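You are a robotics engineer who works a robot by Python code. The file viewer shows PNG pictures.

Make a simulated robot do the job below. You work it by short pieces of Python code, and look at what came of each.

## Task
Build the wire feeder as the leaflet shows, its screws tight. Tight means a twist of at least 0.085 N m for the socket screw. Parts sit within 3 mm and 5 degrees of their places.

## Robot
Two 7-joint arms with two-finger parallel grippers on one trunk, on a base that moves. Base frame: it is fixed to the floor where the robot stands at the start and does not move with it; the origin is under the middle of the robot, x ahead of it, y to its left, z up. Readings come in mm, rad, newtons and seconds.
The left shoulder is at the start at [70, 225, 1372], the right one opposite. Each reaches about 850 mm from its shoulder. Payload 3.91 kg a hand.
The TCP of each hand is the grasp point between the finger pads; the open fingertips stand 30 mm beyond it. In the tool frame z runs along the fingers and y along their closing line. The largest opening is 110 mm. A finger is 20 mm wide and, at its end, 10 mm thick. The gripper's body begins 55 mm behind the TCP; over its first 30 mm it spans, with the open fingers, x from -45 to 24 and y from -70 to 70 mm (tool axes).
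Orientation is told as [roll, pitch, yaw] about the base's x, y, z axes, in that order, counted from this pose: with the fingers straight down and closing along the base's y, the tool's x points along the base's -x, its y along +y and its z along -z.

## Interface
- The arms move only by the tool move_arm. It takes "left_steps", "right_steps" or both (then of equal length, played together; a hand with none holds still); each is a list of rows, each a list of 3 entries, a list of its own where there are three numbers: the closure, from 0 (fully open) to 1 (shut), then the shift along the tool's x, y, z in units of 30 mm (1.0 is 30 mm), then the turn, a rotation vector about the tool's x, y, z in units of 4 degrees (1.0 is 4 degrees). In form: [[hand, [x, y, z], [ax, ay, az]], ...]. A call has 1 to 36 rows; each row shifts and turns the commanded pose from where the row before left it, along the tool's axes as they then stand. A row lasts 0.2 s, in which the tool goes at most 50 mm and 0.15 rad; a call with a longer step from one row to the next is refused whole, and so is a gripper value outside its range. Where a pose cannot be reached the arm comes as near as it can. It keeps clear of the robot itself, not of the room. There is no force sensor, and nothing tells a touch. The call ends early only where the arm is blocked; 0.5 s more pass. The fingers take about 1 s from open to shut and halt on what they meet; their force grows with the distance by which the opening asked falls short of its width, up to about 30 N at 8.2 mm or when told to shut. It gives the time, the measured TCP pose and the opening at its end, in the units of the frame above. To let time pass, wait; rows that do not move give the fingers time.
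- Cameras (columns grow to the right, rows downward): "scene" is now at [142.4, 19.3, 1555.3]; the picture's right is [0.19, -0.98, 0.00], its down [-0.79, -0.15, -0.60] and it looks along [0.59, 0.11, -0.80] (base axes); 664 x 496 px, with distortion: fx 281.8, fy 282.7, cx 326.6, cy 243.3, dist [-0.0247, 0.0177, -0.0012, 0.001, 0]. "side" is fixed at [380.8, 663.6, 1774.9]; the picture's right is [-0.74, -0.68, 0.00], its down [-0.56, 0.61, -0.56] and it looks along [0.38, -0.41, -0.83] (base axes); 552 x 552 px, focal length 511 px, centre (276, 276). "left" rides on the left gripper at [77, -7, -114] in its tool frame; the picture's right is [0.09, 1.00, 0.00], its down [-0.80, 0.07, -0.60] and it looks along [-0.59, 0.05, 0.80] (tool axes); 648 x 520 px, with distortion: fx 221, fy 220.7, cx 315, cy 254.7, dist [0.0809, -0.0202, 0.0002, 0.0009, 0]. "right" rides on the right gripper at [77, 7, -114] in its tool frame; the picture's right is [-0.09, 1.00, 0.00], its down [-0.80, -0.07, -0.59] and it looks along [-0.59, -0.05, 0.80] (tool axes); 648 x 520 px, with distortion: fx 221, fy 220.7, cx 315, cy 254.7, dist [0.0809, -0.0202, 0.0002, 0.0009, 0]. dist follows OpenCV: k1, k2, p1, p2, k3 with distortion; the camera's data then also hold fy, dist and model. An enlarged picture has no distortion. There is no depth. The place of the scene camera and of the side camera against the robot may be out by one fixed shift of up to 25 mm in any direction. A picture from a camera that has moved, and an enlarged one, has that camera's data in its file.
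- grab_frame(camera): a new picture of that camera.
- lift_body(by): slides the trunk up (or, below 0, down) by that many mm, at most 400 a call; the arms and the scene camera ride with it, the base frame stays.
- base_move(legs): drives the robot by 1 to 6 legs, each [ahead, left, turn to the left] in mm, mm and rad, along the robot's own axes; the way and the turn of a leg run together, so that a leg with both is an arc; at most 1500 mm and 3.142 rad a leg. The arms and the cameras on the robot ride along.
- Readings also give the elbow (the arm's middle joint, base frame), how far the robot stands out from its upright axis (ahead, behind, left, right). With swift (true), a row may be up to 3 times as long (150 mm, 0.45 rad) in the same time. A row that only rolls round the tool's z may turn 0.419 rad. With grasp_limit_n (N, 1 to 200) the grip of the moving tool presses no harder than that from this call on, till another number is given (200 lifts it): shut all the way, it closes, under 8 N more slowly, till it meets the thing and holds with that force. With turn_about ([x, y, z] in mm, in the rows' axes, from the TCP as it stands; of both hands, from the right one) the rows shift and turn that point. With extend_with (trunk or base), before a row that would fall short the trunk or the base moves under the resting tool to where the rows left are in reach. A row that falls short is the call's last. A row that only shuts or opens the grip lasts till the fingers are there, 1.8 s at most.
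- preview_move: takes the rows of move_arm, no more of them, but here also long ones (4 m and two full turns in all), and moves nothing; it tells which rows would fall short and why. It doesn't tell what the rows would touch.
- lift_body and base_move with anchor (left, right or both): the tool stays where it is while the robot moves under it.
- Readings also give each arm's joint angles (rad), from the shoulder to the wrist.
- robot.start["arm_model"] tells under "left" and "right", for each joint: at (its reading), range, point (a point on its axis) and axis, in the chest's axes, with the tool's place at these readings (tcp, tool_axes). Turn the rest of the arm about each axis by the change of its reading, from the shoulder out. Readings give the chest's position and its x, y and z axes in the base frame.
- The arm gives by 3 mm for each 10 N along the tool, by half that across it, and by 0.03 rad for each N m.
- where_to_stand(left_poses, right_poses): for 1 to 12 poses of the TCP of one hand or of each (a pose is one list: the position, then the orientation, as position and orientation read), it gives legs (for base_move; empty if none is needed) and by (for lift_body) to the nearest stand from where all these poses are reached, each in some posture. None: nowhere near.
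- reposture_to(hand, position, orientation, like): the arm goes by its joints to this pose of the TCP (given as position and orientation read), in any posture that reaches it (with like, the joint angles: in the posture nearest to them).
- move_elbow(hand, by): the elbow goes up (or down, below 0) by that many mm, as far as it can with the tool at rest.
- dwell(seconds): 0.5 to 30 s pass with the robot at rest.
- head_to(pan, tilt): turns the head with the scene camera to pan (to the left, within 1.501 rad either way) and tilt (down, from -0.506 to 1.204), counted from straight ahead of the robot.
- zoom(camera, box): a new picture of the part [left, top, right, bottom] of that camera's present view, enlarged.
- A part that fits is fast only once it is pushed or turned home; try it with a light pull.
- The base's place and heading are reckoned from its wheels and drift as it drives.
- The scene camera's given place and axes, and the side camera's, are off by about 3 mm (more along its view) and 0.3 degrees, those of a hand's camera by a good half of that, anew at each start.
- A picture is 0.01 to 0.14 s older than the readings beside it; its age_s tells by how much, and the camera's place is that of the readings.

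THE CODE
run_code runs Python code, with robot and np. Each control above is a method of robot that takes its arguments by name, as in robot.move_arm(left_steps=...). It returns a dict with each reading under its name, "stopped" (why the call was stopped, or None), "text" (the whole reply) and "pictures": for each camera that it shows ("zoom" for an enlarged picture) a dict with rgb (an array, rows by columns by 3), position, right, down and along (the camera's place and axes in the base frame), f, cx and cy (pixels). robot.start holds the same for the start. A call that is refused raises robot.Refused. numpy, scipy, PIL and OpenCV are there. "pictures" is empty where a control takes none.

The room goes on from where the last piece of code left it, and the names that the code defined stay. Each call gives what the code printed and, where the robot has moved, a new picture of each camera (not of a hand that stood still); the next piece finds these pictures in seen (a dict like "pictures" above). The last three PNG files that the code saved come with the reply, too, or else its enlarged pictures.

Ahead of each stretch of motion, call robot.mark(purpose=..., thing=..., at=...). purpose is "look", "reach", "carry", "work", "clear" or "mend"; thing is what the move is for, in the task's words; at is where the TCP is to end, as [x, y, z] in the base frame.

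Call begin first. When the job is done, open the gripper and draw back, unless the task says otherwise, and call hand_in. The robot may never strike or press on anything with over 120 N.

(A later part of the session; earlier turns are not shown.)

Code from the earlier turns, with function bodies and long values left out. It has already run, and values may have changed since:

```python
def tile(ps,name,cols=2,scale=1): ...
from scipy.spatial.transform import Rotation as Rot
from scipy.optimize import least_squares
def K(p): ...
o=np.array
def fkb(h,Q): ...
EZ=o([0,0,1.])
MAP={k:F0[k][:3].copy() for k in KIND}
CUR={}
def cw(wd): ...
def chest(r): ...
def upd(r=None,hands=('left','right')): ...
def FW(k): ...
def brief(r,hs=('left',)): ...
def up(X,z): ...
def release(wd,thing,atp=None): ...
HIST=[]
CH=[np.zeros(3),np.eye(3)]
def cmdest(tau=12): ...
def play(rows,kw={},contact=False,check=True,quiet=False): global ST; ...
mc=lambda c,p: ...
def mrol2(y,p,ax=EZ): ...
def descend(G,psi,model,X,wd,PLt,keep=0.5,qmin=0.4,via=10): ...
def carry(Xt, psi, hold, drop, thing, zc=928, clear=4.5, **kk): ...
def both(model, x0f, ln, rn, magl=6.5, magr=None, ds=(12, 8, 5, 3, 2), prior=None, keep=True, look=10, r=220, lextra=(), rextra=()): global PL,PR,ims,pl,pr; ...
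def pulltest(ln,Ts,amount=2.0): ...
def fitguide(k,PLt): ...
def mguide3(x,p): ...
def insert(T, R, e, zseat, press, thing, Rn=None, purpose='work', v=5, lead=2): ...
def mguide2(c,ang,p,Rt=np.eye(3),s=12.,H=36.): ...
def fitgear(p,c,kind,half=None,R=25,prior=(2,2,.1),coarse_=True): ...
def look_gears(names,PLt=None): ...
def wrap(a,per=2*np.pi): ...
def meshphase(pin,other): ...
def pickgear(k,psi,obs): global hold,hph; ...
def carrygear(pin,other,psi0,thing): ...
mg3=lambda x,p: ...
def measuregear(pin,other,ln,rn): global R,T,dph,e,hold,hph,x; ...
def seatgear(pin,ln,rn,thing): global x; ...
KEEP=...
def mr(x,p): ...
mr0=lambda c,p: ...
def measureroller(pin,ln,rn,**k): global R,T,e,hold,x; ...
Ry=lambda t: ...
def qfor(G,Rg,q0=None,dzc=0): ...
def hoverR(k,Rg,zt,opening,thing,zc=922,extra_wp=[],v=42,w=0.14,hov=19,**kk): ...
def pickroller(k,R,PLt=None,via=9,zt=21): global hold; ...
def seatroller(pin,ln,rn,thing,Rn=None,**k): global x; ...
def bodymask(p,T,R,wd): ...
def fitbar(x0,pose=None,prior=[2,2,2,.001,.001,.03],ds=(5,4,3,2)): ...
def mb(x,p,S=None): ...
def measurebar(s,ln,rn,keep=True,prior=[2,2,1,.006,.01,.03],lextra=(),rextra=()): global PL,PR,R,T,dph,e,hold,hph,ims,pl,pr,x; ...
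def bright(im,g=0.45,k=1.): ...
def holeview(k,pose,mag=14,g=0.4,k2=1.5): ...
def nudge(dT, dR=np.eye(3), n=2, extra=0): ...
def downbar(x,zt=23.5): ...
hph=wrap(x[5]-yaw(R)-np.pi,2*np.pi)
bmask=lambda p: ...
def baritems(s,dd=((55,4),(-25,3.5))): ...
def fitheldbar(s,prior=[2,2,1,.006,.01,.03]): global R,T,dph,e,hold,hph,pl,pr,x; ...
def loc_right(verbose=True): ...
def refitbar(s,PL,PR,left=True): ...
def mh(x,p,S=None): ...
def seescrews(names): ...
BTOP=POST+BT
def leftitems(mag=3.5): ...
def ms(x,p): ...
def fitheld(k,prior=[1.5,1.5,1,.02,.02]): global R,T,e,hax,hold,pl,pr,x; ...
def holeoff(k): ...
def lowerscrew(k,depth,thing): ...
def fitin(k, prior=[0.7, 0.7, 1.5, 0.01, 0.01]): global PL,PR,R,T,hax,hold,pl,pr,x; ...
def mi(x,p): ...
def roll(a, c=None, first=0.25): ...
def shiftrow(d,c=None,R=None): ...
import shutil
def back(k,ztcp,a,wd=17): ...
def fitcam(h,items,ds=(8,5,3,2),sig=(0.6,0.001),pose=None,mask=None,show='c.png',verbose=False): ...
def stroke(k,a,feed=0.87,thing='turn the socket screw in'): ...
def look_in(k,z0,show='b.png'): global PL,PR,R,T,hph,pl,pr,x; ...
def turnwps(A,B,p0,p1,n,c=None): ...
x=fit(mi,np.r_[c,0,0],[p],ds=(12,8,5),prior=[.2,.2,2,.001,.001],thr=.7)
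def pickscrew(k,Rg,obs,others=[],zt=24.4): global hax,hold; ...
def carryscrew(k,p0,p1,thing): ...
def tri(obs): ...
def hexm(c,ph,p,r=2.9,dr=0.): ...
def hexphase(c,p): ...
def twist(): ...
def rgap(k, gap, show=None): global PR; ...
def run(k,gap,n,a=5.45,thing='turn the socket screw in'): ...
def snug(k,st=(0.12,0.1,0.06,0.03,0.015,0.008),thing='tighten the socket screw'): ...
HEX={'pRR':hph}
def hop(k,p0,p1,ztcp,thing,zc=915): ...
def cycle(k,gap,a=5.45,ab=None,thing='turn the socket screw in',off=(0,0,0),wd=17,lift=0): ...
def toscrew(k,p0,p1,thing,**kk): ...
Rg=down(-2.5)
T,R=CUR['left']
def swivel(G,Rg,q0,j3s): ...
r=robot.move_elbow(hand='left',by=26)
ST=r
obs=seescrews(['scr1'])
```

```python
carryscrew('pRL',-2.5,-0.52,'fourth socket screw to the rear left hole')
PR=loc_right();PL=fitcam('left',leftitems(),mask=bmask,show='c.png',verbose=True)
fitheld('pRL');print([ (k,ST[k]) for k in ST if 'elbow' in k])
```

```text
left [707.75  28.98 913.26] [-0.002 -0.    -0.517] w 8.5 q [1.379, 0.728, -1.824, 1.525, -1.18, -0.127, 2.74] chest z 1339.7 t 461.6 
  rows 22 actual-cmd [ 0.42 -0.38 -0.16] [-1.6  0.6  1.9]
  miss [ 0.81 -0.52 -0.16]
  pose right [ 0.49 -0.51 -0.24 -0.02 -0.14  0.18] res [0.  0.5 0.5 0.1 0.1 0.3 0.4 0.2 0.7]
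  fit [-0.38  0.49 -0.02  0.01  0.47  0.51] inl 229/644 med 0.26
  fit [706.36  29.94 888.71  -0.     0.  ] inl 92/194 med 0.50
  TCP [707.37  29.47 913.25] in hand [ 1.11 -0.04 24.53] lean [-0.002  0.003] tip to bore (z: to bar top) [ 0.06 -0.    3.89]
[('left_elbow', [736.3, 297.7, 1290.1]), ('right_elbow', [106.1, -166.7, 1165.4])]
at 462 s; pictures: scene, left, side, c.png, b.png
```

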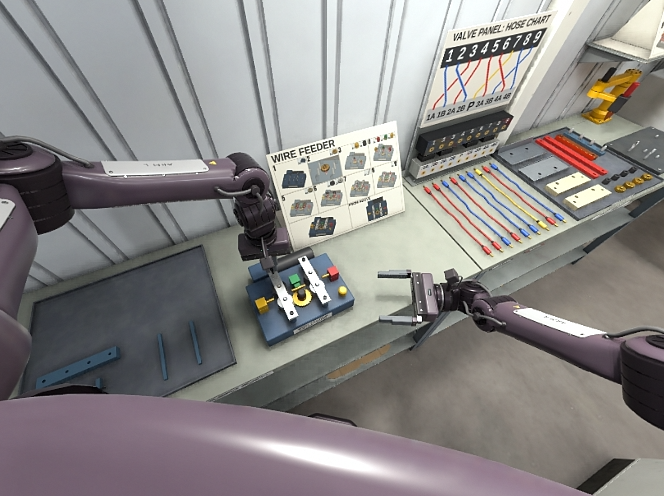

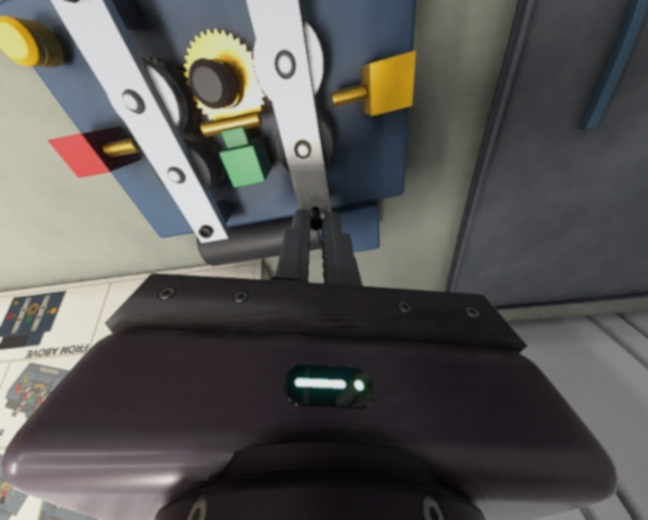

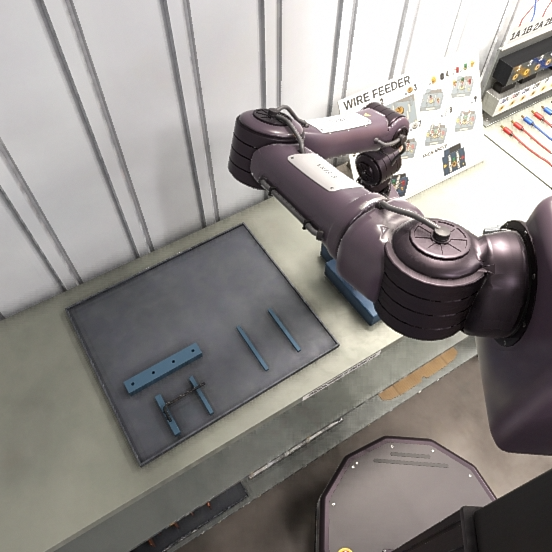

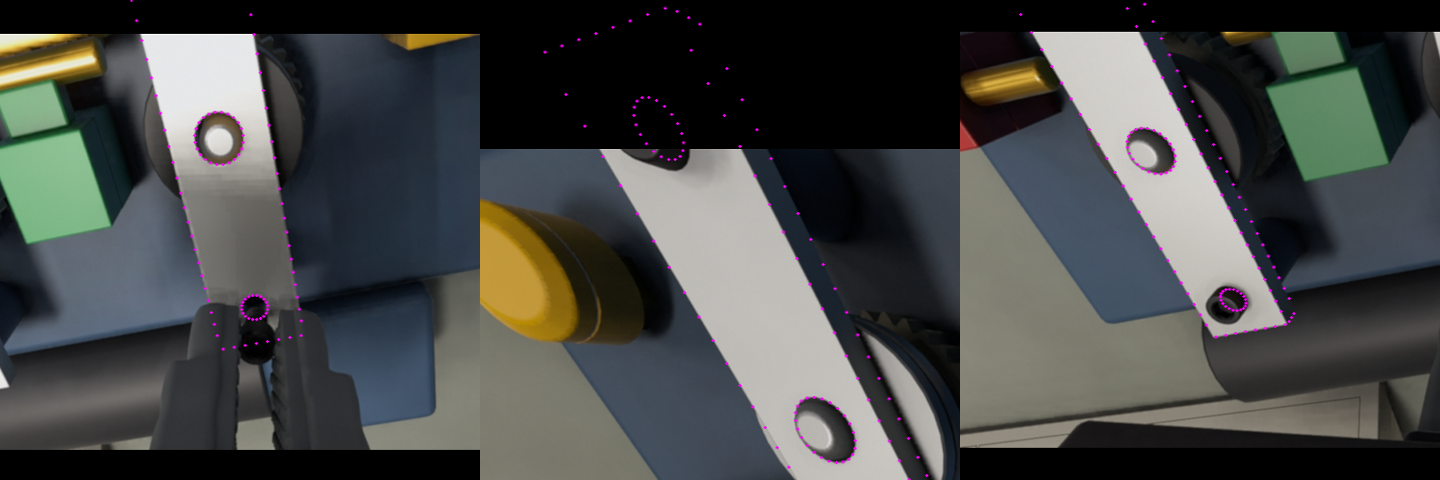

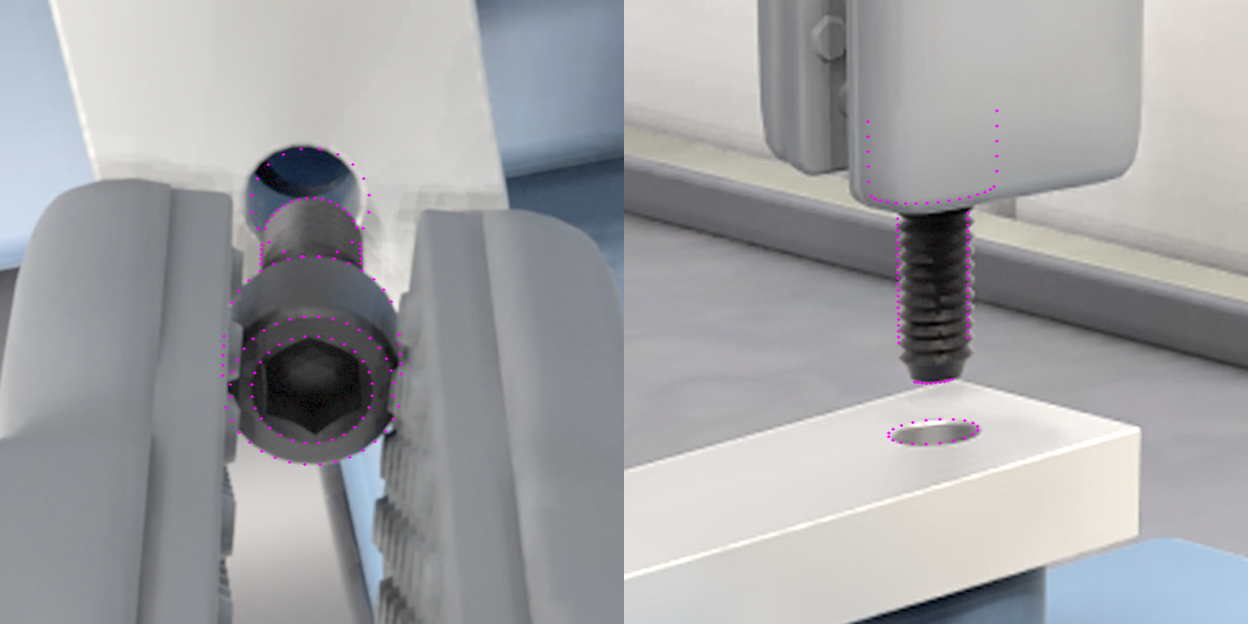

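```python
lowerscrew('pRL',1.5,'fourth socket screw into the rear left hole')
look_in('pRL',BTOP+6+5.0,'a.png');h0=hph
g=x[2]-6-BTOP;assert 4<g<6,g
C=cmdest()[0];robot.mark(purpose='work',thing='turn the fourth socket screw in',at=up(FW('pRL'),T[2]-0.87).tolist())
play(shiftrow(up(FW('pRL'),C[2]-0.4)-C)+roll(5.5),contact=True)
gap=5-0.875;look_in('pRL',BTOP+6+gap);print('slip mod 60: %.1f'%np.degrees(wrap(hph-(h0-5.5),np.pi/3)),rgap('pRL',gap))
```

```text
left [706.43  29.47 901.76] [-0.002 -0.002 -0.516] w 8.5 q [1.356, 0.717, -1.829, 1.503, -1.155, -0.14, 2.728] chest z 1339.7 t 462.8 
  rows 5 actual-cmd [-0.62  0.11  1.78] [-4.   0.1  2.5]
  miss [-0.77  0.14  1.91]
  TCP-bore [ 0.81 -0.19] cmd-bore [ 0.8  -0.55] tips over bar 5.59 press 1.43 head in hand [ 0.88  0.03 24.92] gap 4.67 hex -22.0 deg, to hand 7.6
left [707.01  29.66 900.61] [-0.002 -0.006  0.261] w 8.5 q [1.632, 0.604, -2.265, 1.559, -0.911, 0.047, -2.601] chest z 1337.9 t 466.5 
  rows 16 actual-cmd [ 0.77 -0.25  1.03] [-1.1 -5.8 -3.1]
  TCP-bore [0.67 0.41] cmd-bore [-0.  0.] tips over bar 4.80 press 1.04 head in hand [ 0.94  0.02 24.55] gap 4.25 hex 21.0 deg, to hand 6.0
slip mod 60: -1.9 (np.float64(4.113449676753476), np.float64(0.16666666666666666))
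at 466 s; pictures: scene, left, side, a.png, b.png
```

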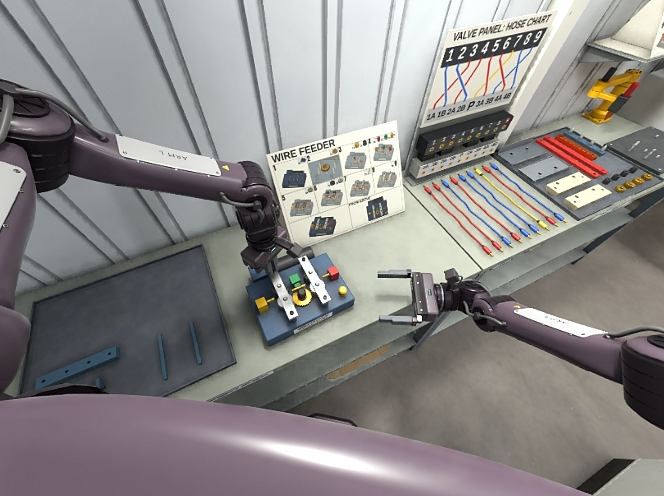

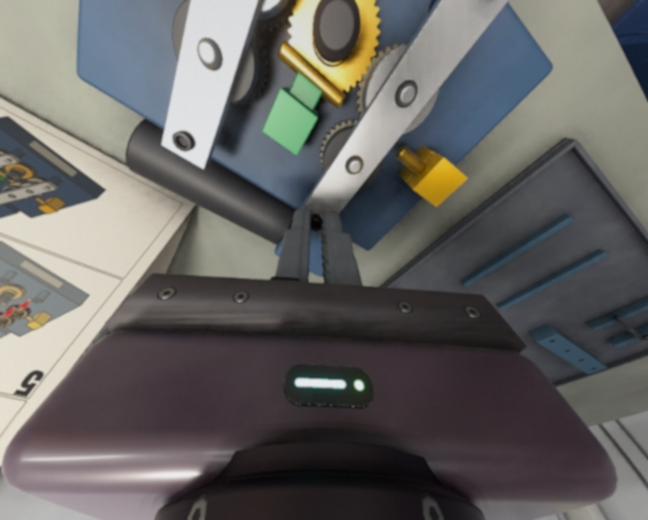

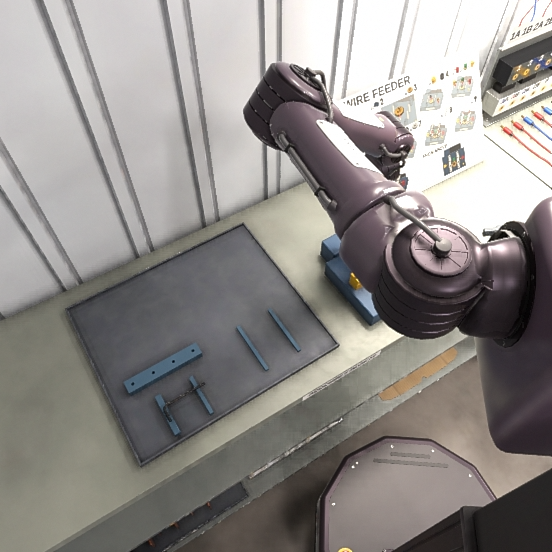

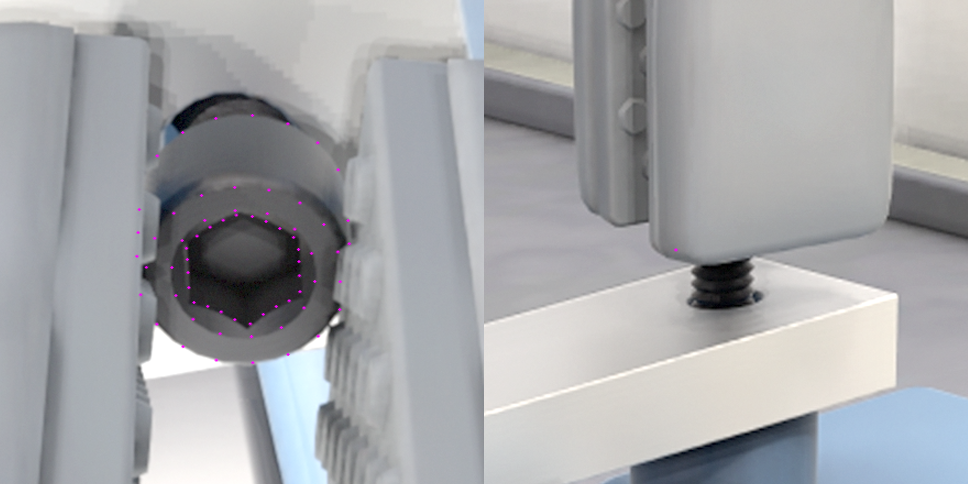

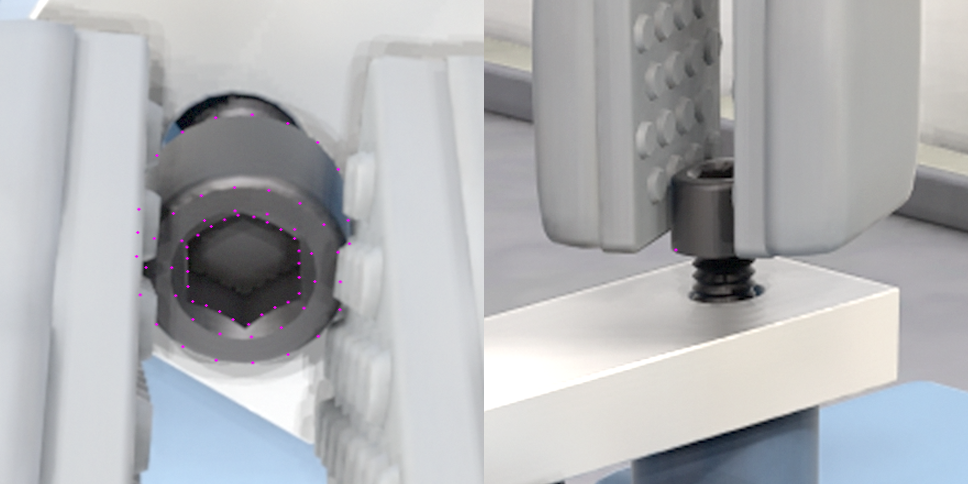

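```python
gap=run('pRL',gap,5,a=5.5,thing='turn the fourth socket screw in')
if gap<0.1:
    shutil.copy('b.png','a.png');snug('pRL',st=(0.12,0.1,0.05,0.02),thing='seat the fourth socket screw')
```

```text
left [706.8   30.09 900.85] [-0.004 -0.006  0.26 ] w 8.5 q [1.627, 0.602, -2.269, 1.555, -0.902, 0.045, -2.602] chest z 1339.8 t 475.2 
  rows 33 actual-cmd [0.55 0.18 2.14] [-3.7 -6.  -4.8]
  TCP-bore [0.04 0.34] cmd-bore [0. 0.] tips over bar 4.47 press 1.59 head in hand [ 0.29  0.01 25.13] gap 3.34 hex 10.0 deg, to hand -4.9
counted gap 3.25 right camera: 3.27 (q 0.17) slip mod 60: 4.1 wrist lag -4.4 mrad
left [706.18  29.81 898.19] [-0.002  0.005  0.264] w 8.7 q [1.606, 0.611, -2.248, 1.543, -0.908, 0.045, -2.616] chest z 1340.9 t 483.5 
  rows 33 actual-cmd [-0.06 -0.11  0.36] [-3.9  4.7 -0.7]
  TCP-bore [-0.06  0.29] cmd-bore [0. 0.] tips over bar 2.07 press 0.06 head in hand [-0.07 -0.03 23.53] gap 2.54 hex 0.0 deg, to hand -15.1
counted gap 2.37 right camera: 2.46 (q 0.17) slip mod 60: 5.1 wrist lag -0.6 mrad
left [705.41  30.25 897.62] [-0.003  0.001  0.26 ] w 8.9 q [1.602, 0.618, -2.234, 1.548, -0.918, 0.033, -2.623] chest z 1339.7 t 491.7 
  rows 33 actual-cmd [-0.83  0.33  0.67] [-4.3  0.7 -4.5]
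  TCP-bore [-0.37  0.21] cmd-bore [0. 0.] tips over bar 1.72 press 0.59 head in hand [-0.3  -0.01 24.1 ] gap 1.62 hex -18.0 deg, to hand 27.1
counted gap 1.50 right camera: 1.58 (q 0.19) slip mod 60: -2.9 wrist lag -4.6 mrad
left [705.36  29.8  896.92] [-0.003  0.002  0.262] w 8.9 q [1.611, 0.611, -2.251, 1.55, -0.908, 0.042, -2.613] chest z 1339.8 t 500.4 
  rows 34 actual-cmd [-0.88 -0.12  0.1 ] [-4.1  1.8 -2.6]
  TCP-bore [-0.3   0.23] cmd-bore [0. 0.] tips over bar 1.04 press 0.04 head in hand [-0.24 -0.03 24.32] gap 0.72 hex 24.0 deg, to hand 9.0
counted gap 0.62 right camera: 0.40 (q 0.10) slip mod 60: -2.9 wrist lag -2.2 mrad
left [705.52  29.46 897.54] [-0.004  0.004  0.269] w 7.9 q [1.613, 0.611, -2.257, 1.552, -0.901, 0.044, -2.606] chest z 1340.1 t 508.8 
  rows 34 actual-cmd [-0.73 -0.46  0.72] [-6.4  3.3  4.8]
  TCP-bore [-0.51  0.16] cmd-bore [0. 0.] tips over bar 1.84 press 0.84 head in hand [-0.54 -0.07 25.92] gap -0.08 hex 20.0 deg, to hand 4.5
counted gap -0.25 right camera: 0.10 (q 0.19) slip mod 60: 11.1 wrist lag 6.3 mrad
left [705.65  29.82 897.13] [-0.002  0.003 -0.019] w 8.1 q [1.644, 0.585, -2.313, 1.552, -0.866, 0.072, -2.868] chest z 1340.1 t 509.8 
  rows 4 actual-cmd [-0.6  -0.09  0.31] [-2.7  4.1  6.8]
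  TCP-bore [-0.41  0.27] cmd-bore [0. 0.] tips over bar 1.70 press 0.70 head in hand [-0.5  -0.07 25.97] gap -0.28 hex 6.0 deg, to hand 7.1
hand turned 16.6, screw turned 14.0 deg wrist lag 6.6 mrad
at 510 s; pictures: scene, left, side, a.png, b.png
```

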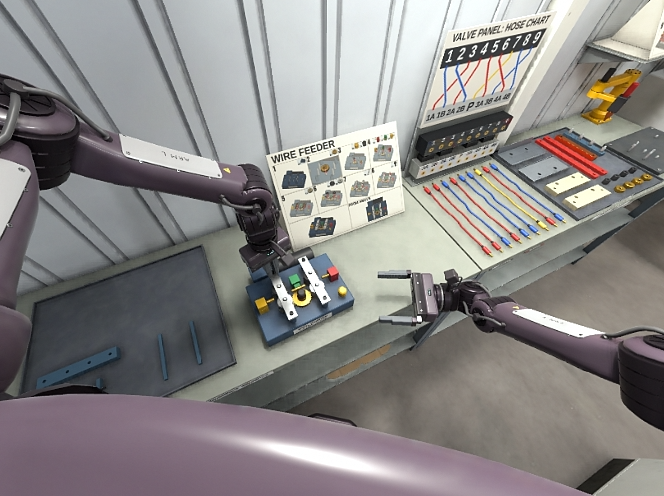

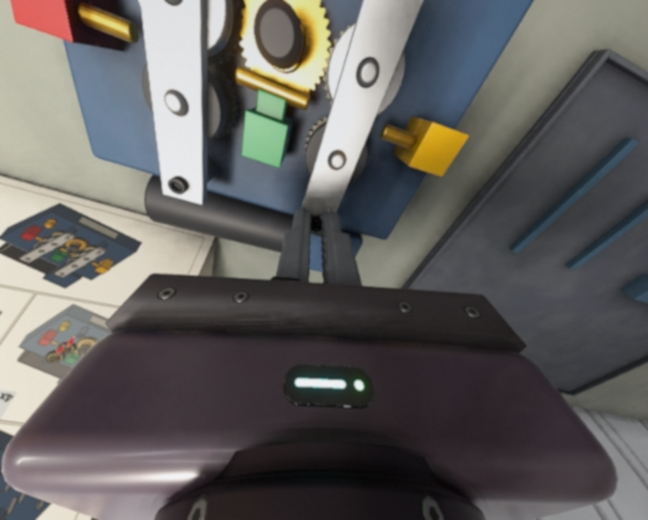

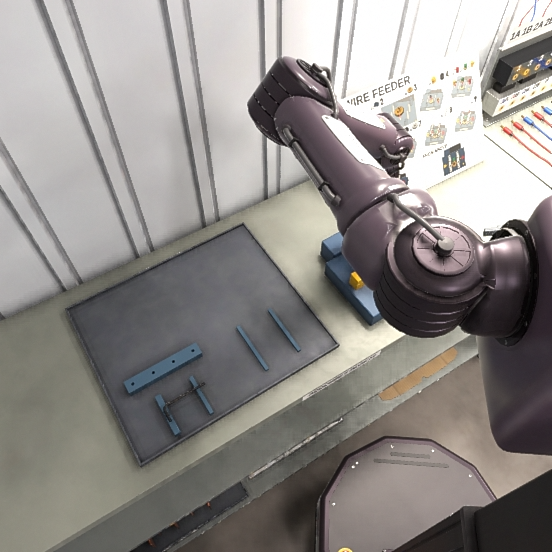

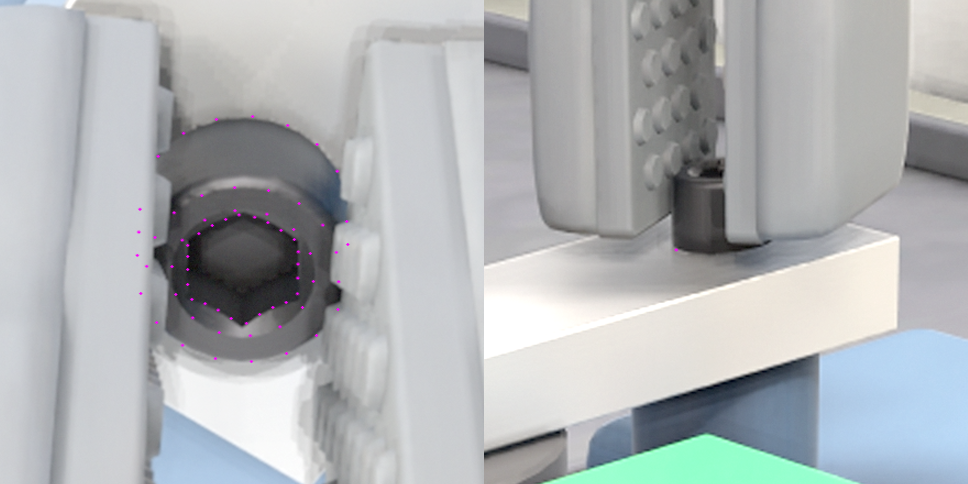

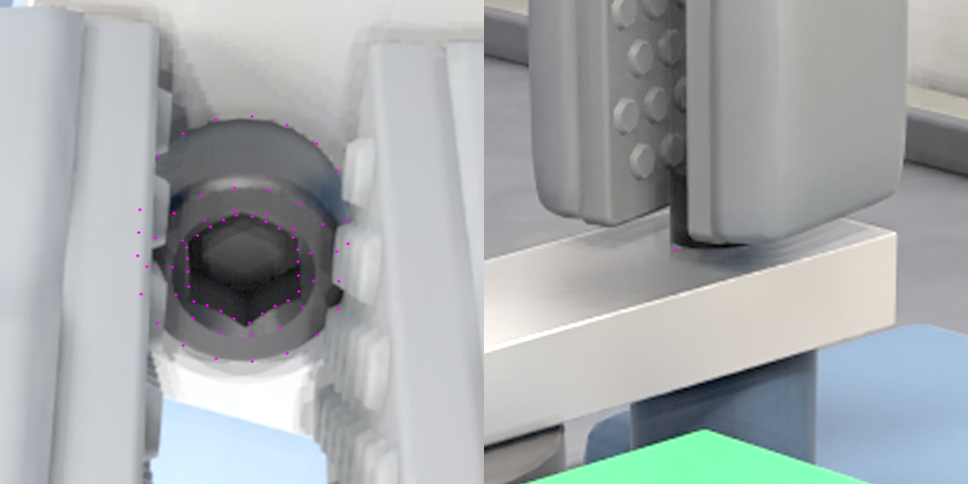

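```python
w0=twist();h0=hph;q7=ST['left_joint angles'][6]
release(20,'fourth socket screw');look_in('pRL',BTOP+6);print('spring-back %.1f mrad'%(w0-twist()),'j7',q7,ST['left_joint angles'][6],'screw turned %.1f'%np.degrees(wrap(h0-hph,np.pi/3)));HEX['pRL']=hph
```

```text
left [706.98  29.97 897.57] [-0.     0.003 -0.022] w 19.9 q [1.642, 0.585, -2.313, 1.55, -0.866, 0.073, -2.871] chest z 1340.1 t 510.8 
  TCP-bore [0.39 1.06] cmd-bore [0. 0.] tips over bar 0.85 press -0.15 head in hand [ 0.28 -0.89 25.02] gap -0.17 hex 5.0 deg, to hand 6.3
spring-back 3.2 mrad j7 -2.868 -2.871 screw turned 1.0
at 511 s; pictures: scene, left, side, b.png
```

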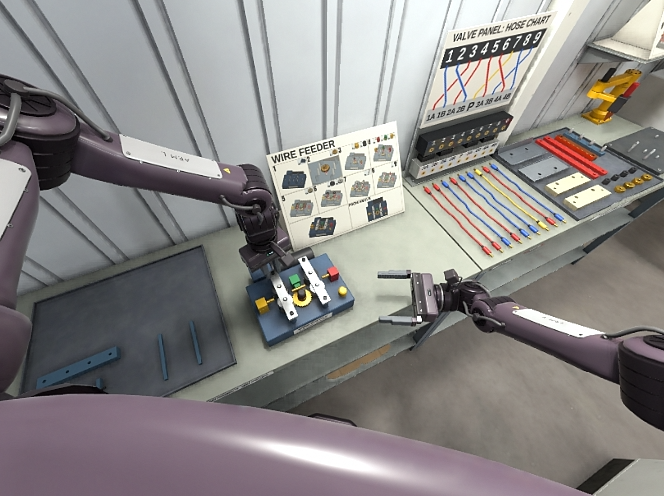

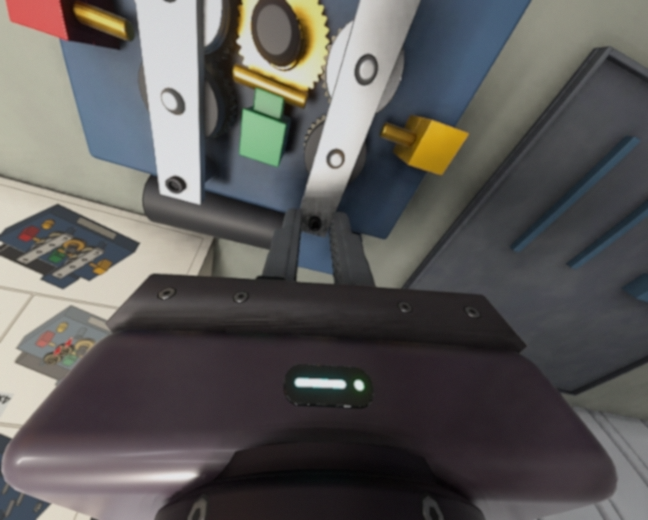

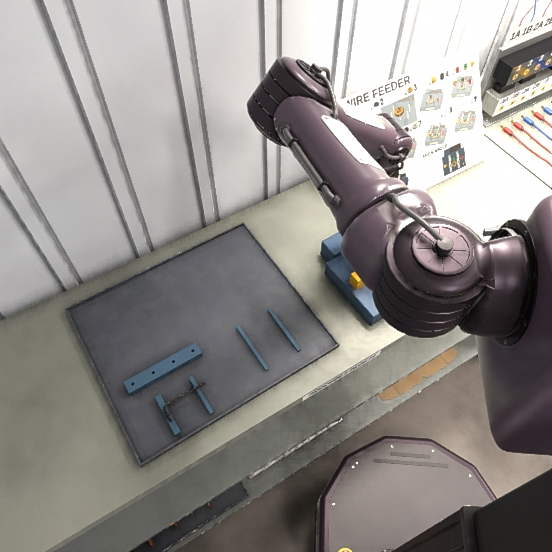

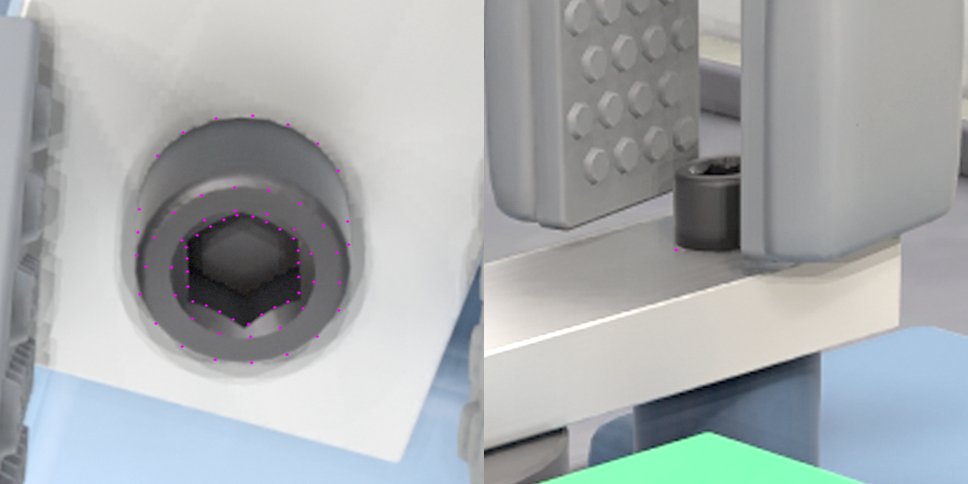

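```python
h0=hph;c=float(cw(20));robot.mark(purpose='work',thing='seat the fourth socket screw',at=T.tolist())
play(roll(-1.35,c)+[[1.,[0,0,0],[0,0,0]]]+roll(1.0,1.)+[[1.,[0,0,0],[0,0,float(np.degrees(s)/4)]] for s in (0.12,0.06,0.02)],contact=True)
look_in('pRL',BTOP+6);print('hand turned %.0f, screw turned %.1f mod 60'%(np.degrees(1.2),np.degrees(wrap(h0-hph,np.pi/3))),'lag %.1f'%twist())
print(type(KEEP['key']));kp=KEEP['key'];kp=kp if isinstance(kp,list) else [kp];tile(kp,'a.png',len(kp),scale=1.6)
```

```text
left [706.11  29.36 897.79] [0.001 0.002 0.12 ] w 8.1 q [1.604, 0.607, -2.244, 1.541, -0.915, 0.045, -2.759] chest z 1340.3 t 514.5 
  rows 13 actual-cmd [-0.13 -0.55  0.97] [-0.2  3.2 -4.3]
  TCP-bore [-0.25  0.14] cmd-bore [0. 0.] tips over bar 1.76 press 0.76 head in hand [-0.28 -0.06 26.01] gap -0.25 hex -1.0 deg, to hand -7.9
hand turned 69, screw turned 6.0 mod 60 lag -4.4
<class 'dict'>
at 514 s; pictures: scene, left, side, b.png, a.png
```

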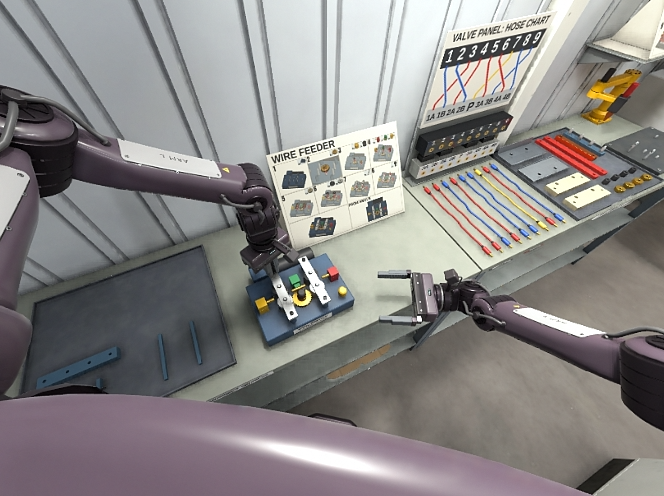

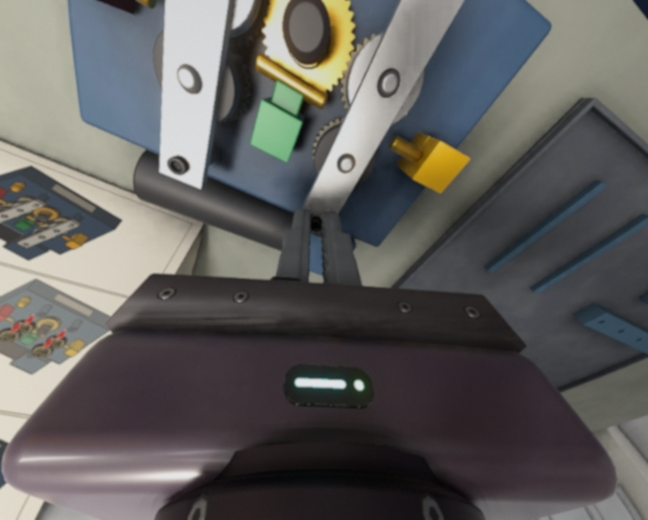

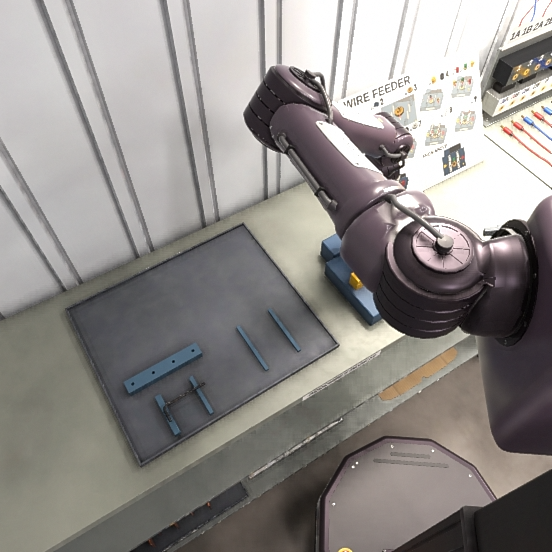

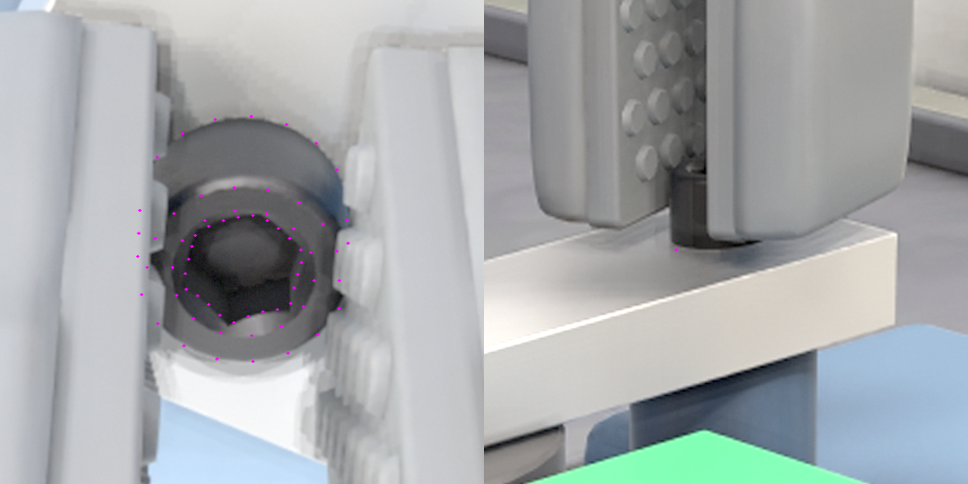

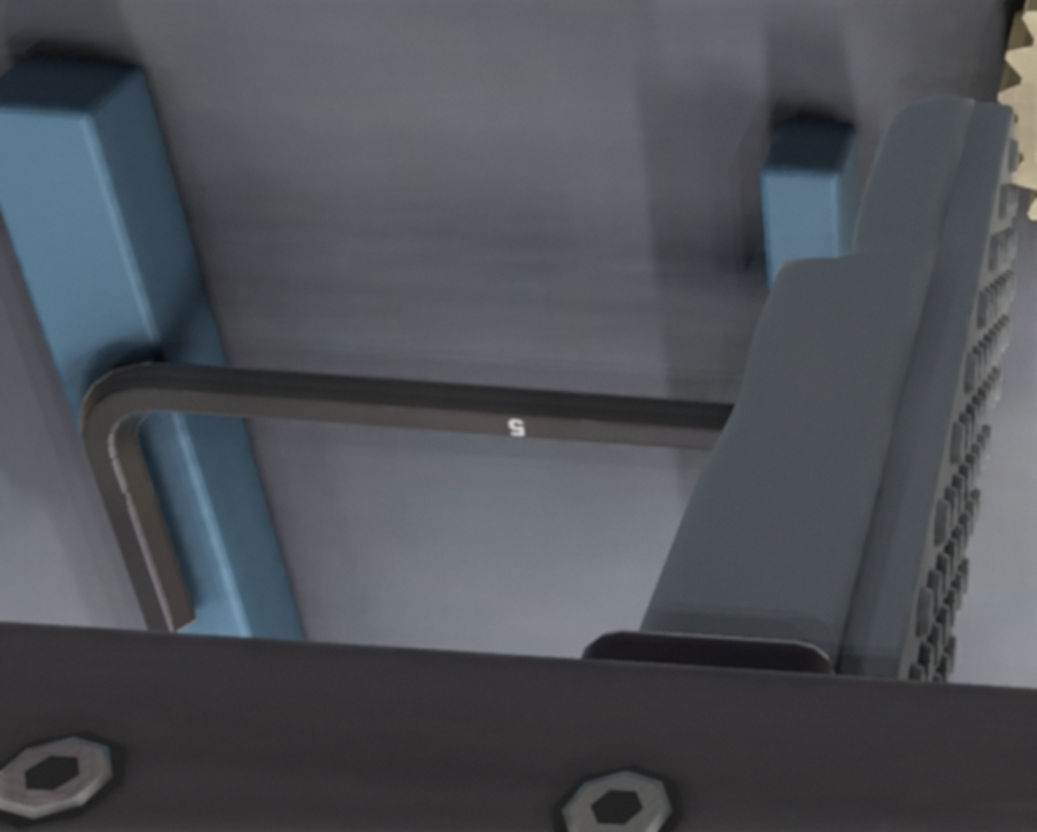

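```python
shutil.copy('b.png','a.png');snug('pRL',st=(0.1,0.07,0.025),thing='seat the fourth socket screw');print(rgap('pRL',0,'c.png'))
```

```text
left [706.3   29.85 897.67] [ 0.001 -0.004 -0.072] w 7.8 q [1.627, 0.593, -2.283, 1.548, -0.888, 0.056, -2.93] chest z 1340.3 t 515.3 
  rows 3 actual-cmd [ 0.05 -0.07  0.85] [-0.6 -3.2 -1.8]
  TCP-bore [-0.12  0.1 ] cmd-bore [0. 0.] tips over bar 1.83 press 0.83 head in hand [-0.03 -0.03 25.87] gap -0.04 hex -1.0 deg, to hand 3.1
hand turned 11.2, screw turned -0.0 deg wrist lag -1.2 mrad
(np.float64(0.022538576540341637), np.float64(0.0625))
at 515 s; pictures: scene, left, side, a.png, b.png, c.png
```

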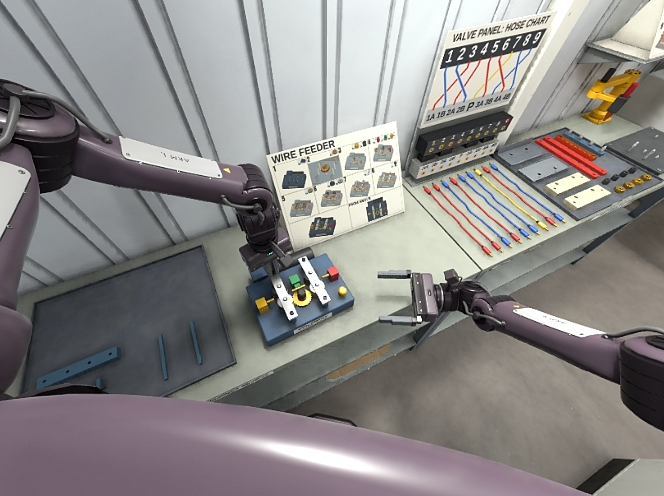

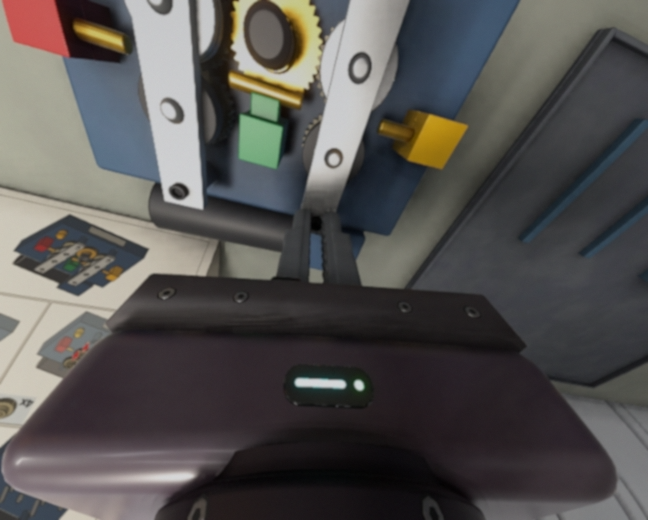

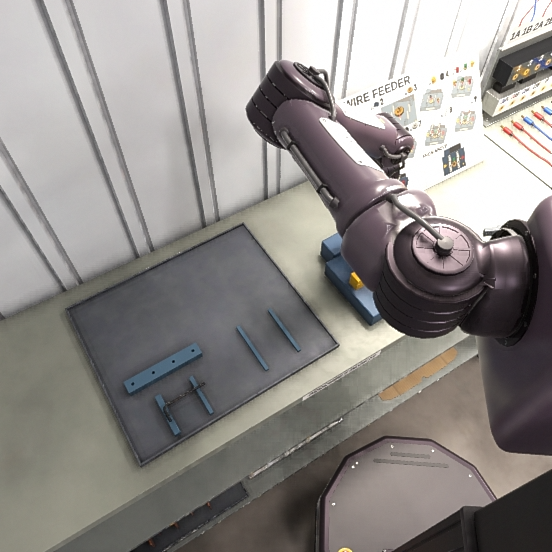

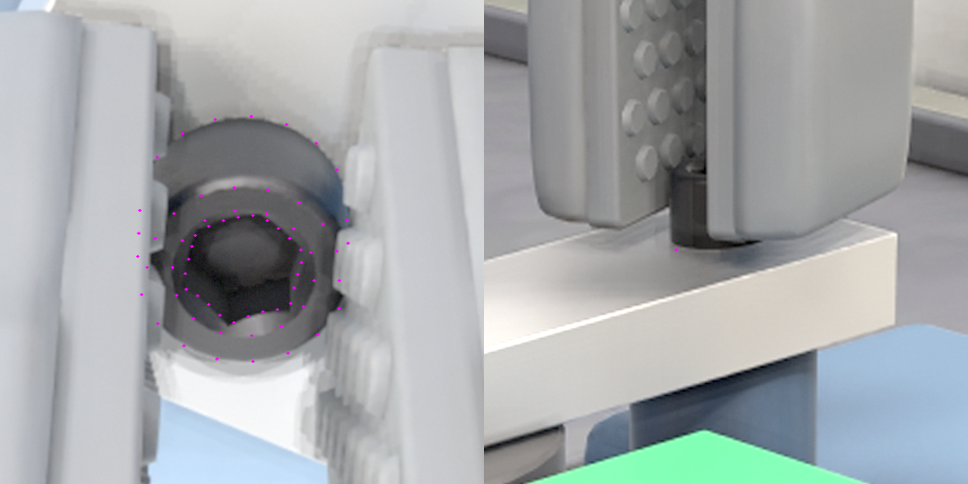

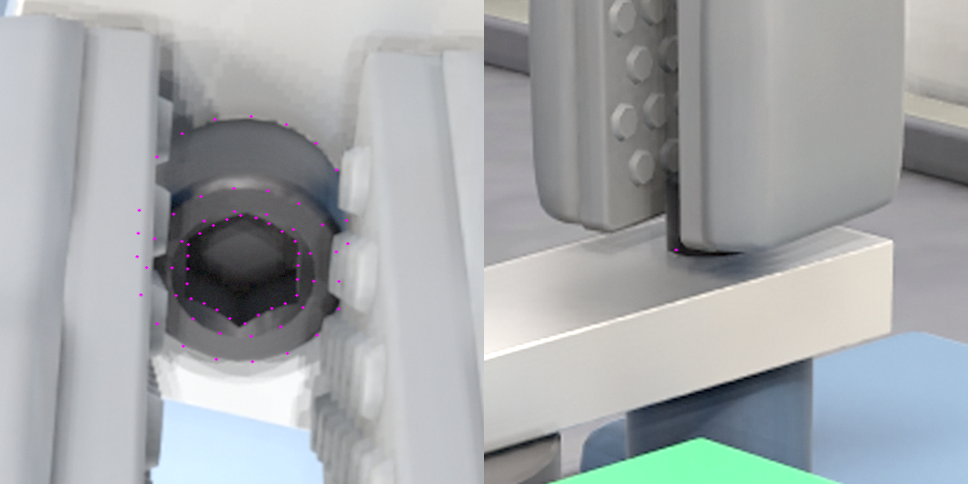

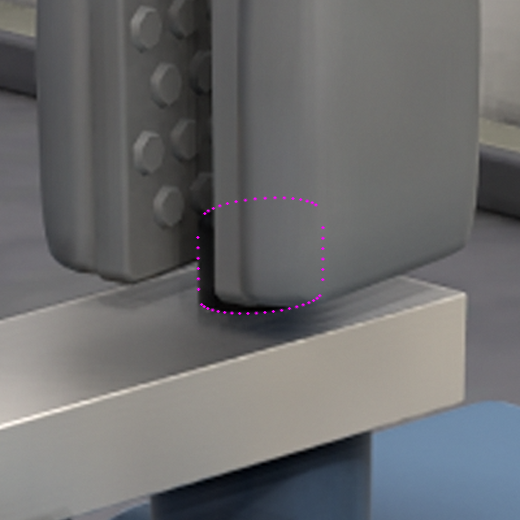

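```python
w0=twist();release(20,'fourth socket screw');look_in('pRL',BTOP+6,'c.png');print('spring-back %.1f mrad'%(w0-twist()));HEX['pRL']=hph
hop('pFL',-6.355,-0.87,BTOP+31.8,'front left socket screw')
look_in('pFL',BTOP+6+1.5)
```

```text
left [706.2   30.17 896.59] [ 0.001 -0.001 -0.076] w 19.8 q [1.625, 0.59, -2.285, 1.545, -0.888, 0.058, -2.934] chest z 1340.2 t 516.1 
  TCP-bore [-0.33 -0.01] cmd-bore [0. 0.] tips over bar 0.48 press -0.52 head in hand [-0.28  0.19 24.77] gap -0.29 hex -2.0 deg, to hand 2.4
spring-back 4.1 mrad
left [580.5   60.29 899.03] [-0.004  0.002 -0.872] w 19.8 q [1.178, 0.696, -1.698, 1.824, -1.264, -0.386, 2.679] chest z 1340.8 t 520.0 
  rows 18 actual-cmd [-0.58  0.41  0.62] [-0.2  3.  -0.8]
  miss [-1.17  0.84  1.41]
  TCP-bore [-0.38  0.54] cmd-bore [-0.59  0.43] tips over bar 3.33 press 0.75 head in hand [-0.7  -0.04 25.41] gap 1.92 hex 19.0 deg, to hand 9.0
at 520 s; pictures: scene, left, side, c.png, b.png
```

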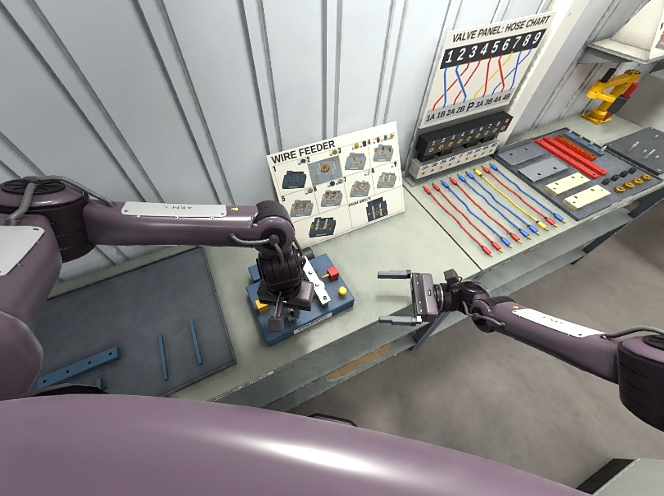

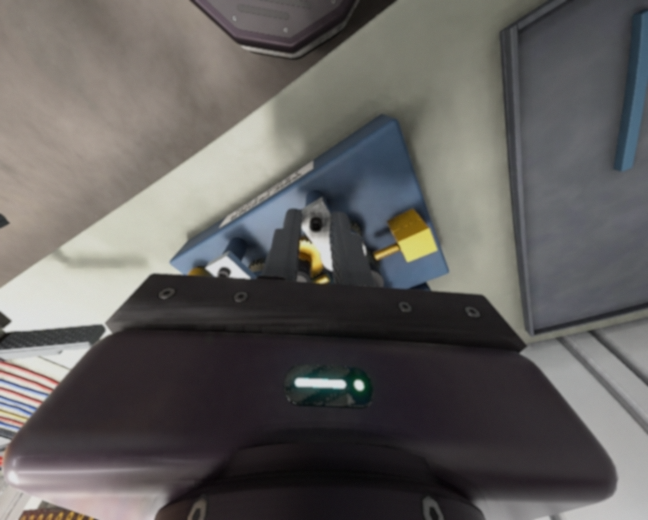

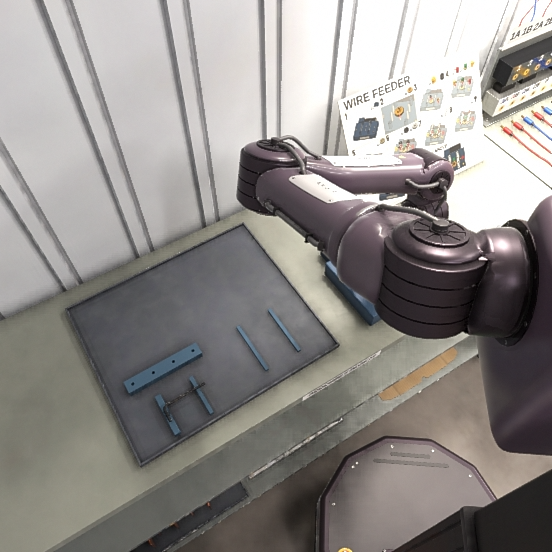

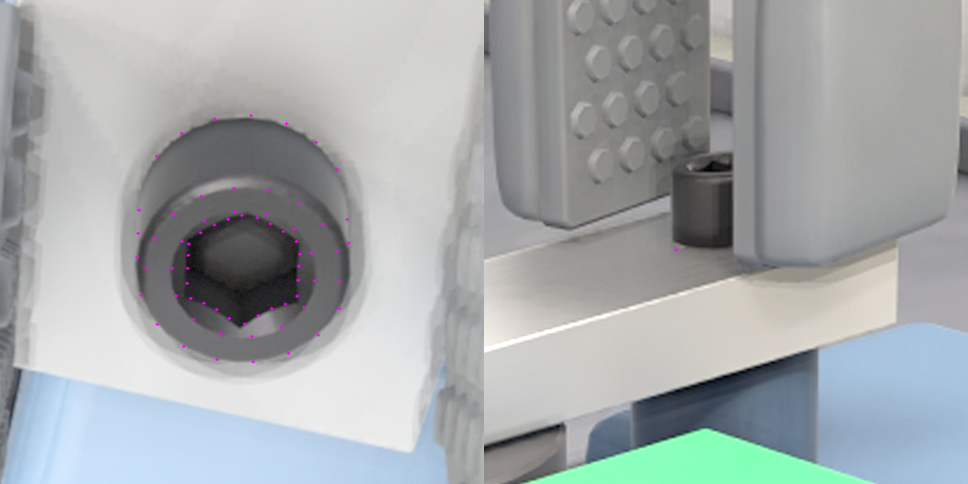

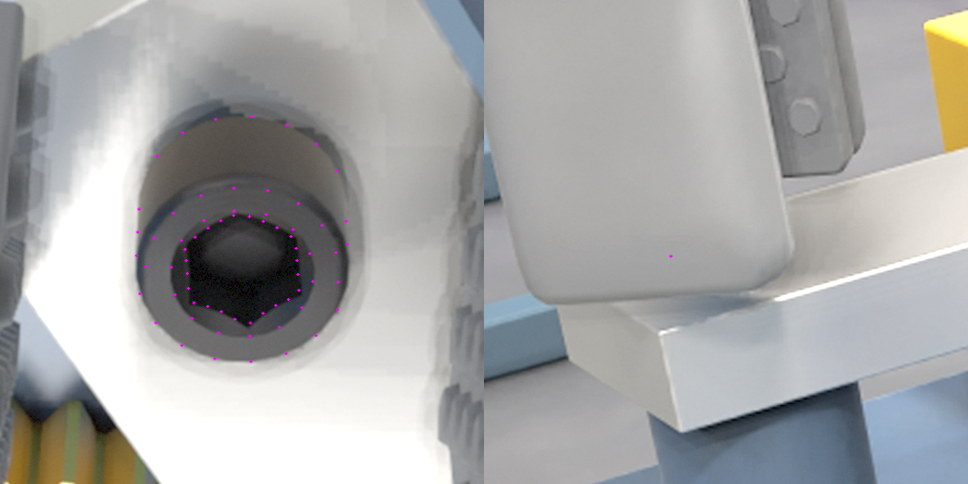

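```python
h0=hph;C=cmdest()[0];robot.mark(purpose='work',thing='turn the front left socket screw in',at=up(FW('pFL'),BTOP+31).tolist())
play(shiftrow(up(FW('pFL'),BTOP+31.7)-C)+[[1.,[0,0,0],[0,0,0]],[1.,[0,0,.85/30],[0,0,0]]]+roll(5.62,1.),contact=True)
look_in('pFL',BTOP+6+0.8);print('slip mod 60: %.1f'%np.degrees(wrap(hph-(h0-5.62),np.pi/3)))
gap=run('pFL',0.75,1,a=5.62,thing='seat the front left socket screw');shutil.copy('b.png','a.png')
snug('pFL',st=(0.1,0.07,0.025),thing='seat the front left socket screw')
```

```text
left [581.55  59.69 896.69] [ 0.001  0.003 -0.218] w 8.6 q [1.587, 0.536, -2.238, 1.866, -0.93, -0.164, -2.765] chest z 1340.3 t 524.5 
  rows 18 actual-cmd [-0.12  0.24  0.02] [ 2.3  0.5 -9.9]
  TCP-bore [-0.2   0.36] cmd-bore [-0. -0.] tips over bar 0.34 press -0.51 head in hand [-0.3  -0.01 23.38] gap 0.96 hex -4.0 deg, to hand 8.5
slip mod 60: -1.0
left [581.93  59.59 896.58] [ 0.002  0.002 -0.207] w 8.7 q [1.574, 0.539, -2.232, 1.857, -0.93, -0.171, -2.765] chest z 1343.5 t 532.9 
  rows 34 actual-cmd [ 0.27  0.14 -0.24] [3.  0.3 1.3]
  TCP-bore [0.08 0.2 ] cmd-bore [-0. -0.] tips over bar 0.51 press -0.49 head in hand [-0.03 -0.09 24.14] gap 0.37 hex 27.0 deg, to hand -21.2
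counted gap -0.14 right camera: 0.25 (q 0.00) slip mod 60: -7.0 wrist lag 1.6 mrad
left [581.76  60.34 897.04] [ 0.    -0.    -0.403] w 8.5 q [1.599, 0.524, -2.264, 1.866, -0.906, -0.164, -2.944] chest z 1343.3 t 533.8 
  rows 3 actual-cmd [0.09 0.89 0.22] [ 0.5 -2.1  0.1]
  TCP-bore [-0.22  0.65] cmd-bore [-0. -0.] tips over bar 1.02 press 0.02 head in hand [-0.41 -0.   24.7 ] gap 0.32 hex 27.0 deg, to hand -9.9
hand turned 11.2, screw turned -0.0 deg wrist lag -0.1 mrad
at 534 s; pictures: scene, left, side, a.png, b.png
```

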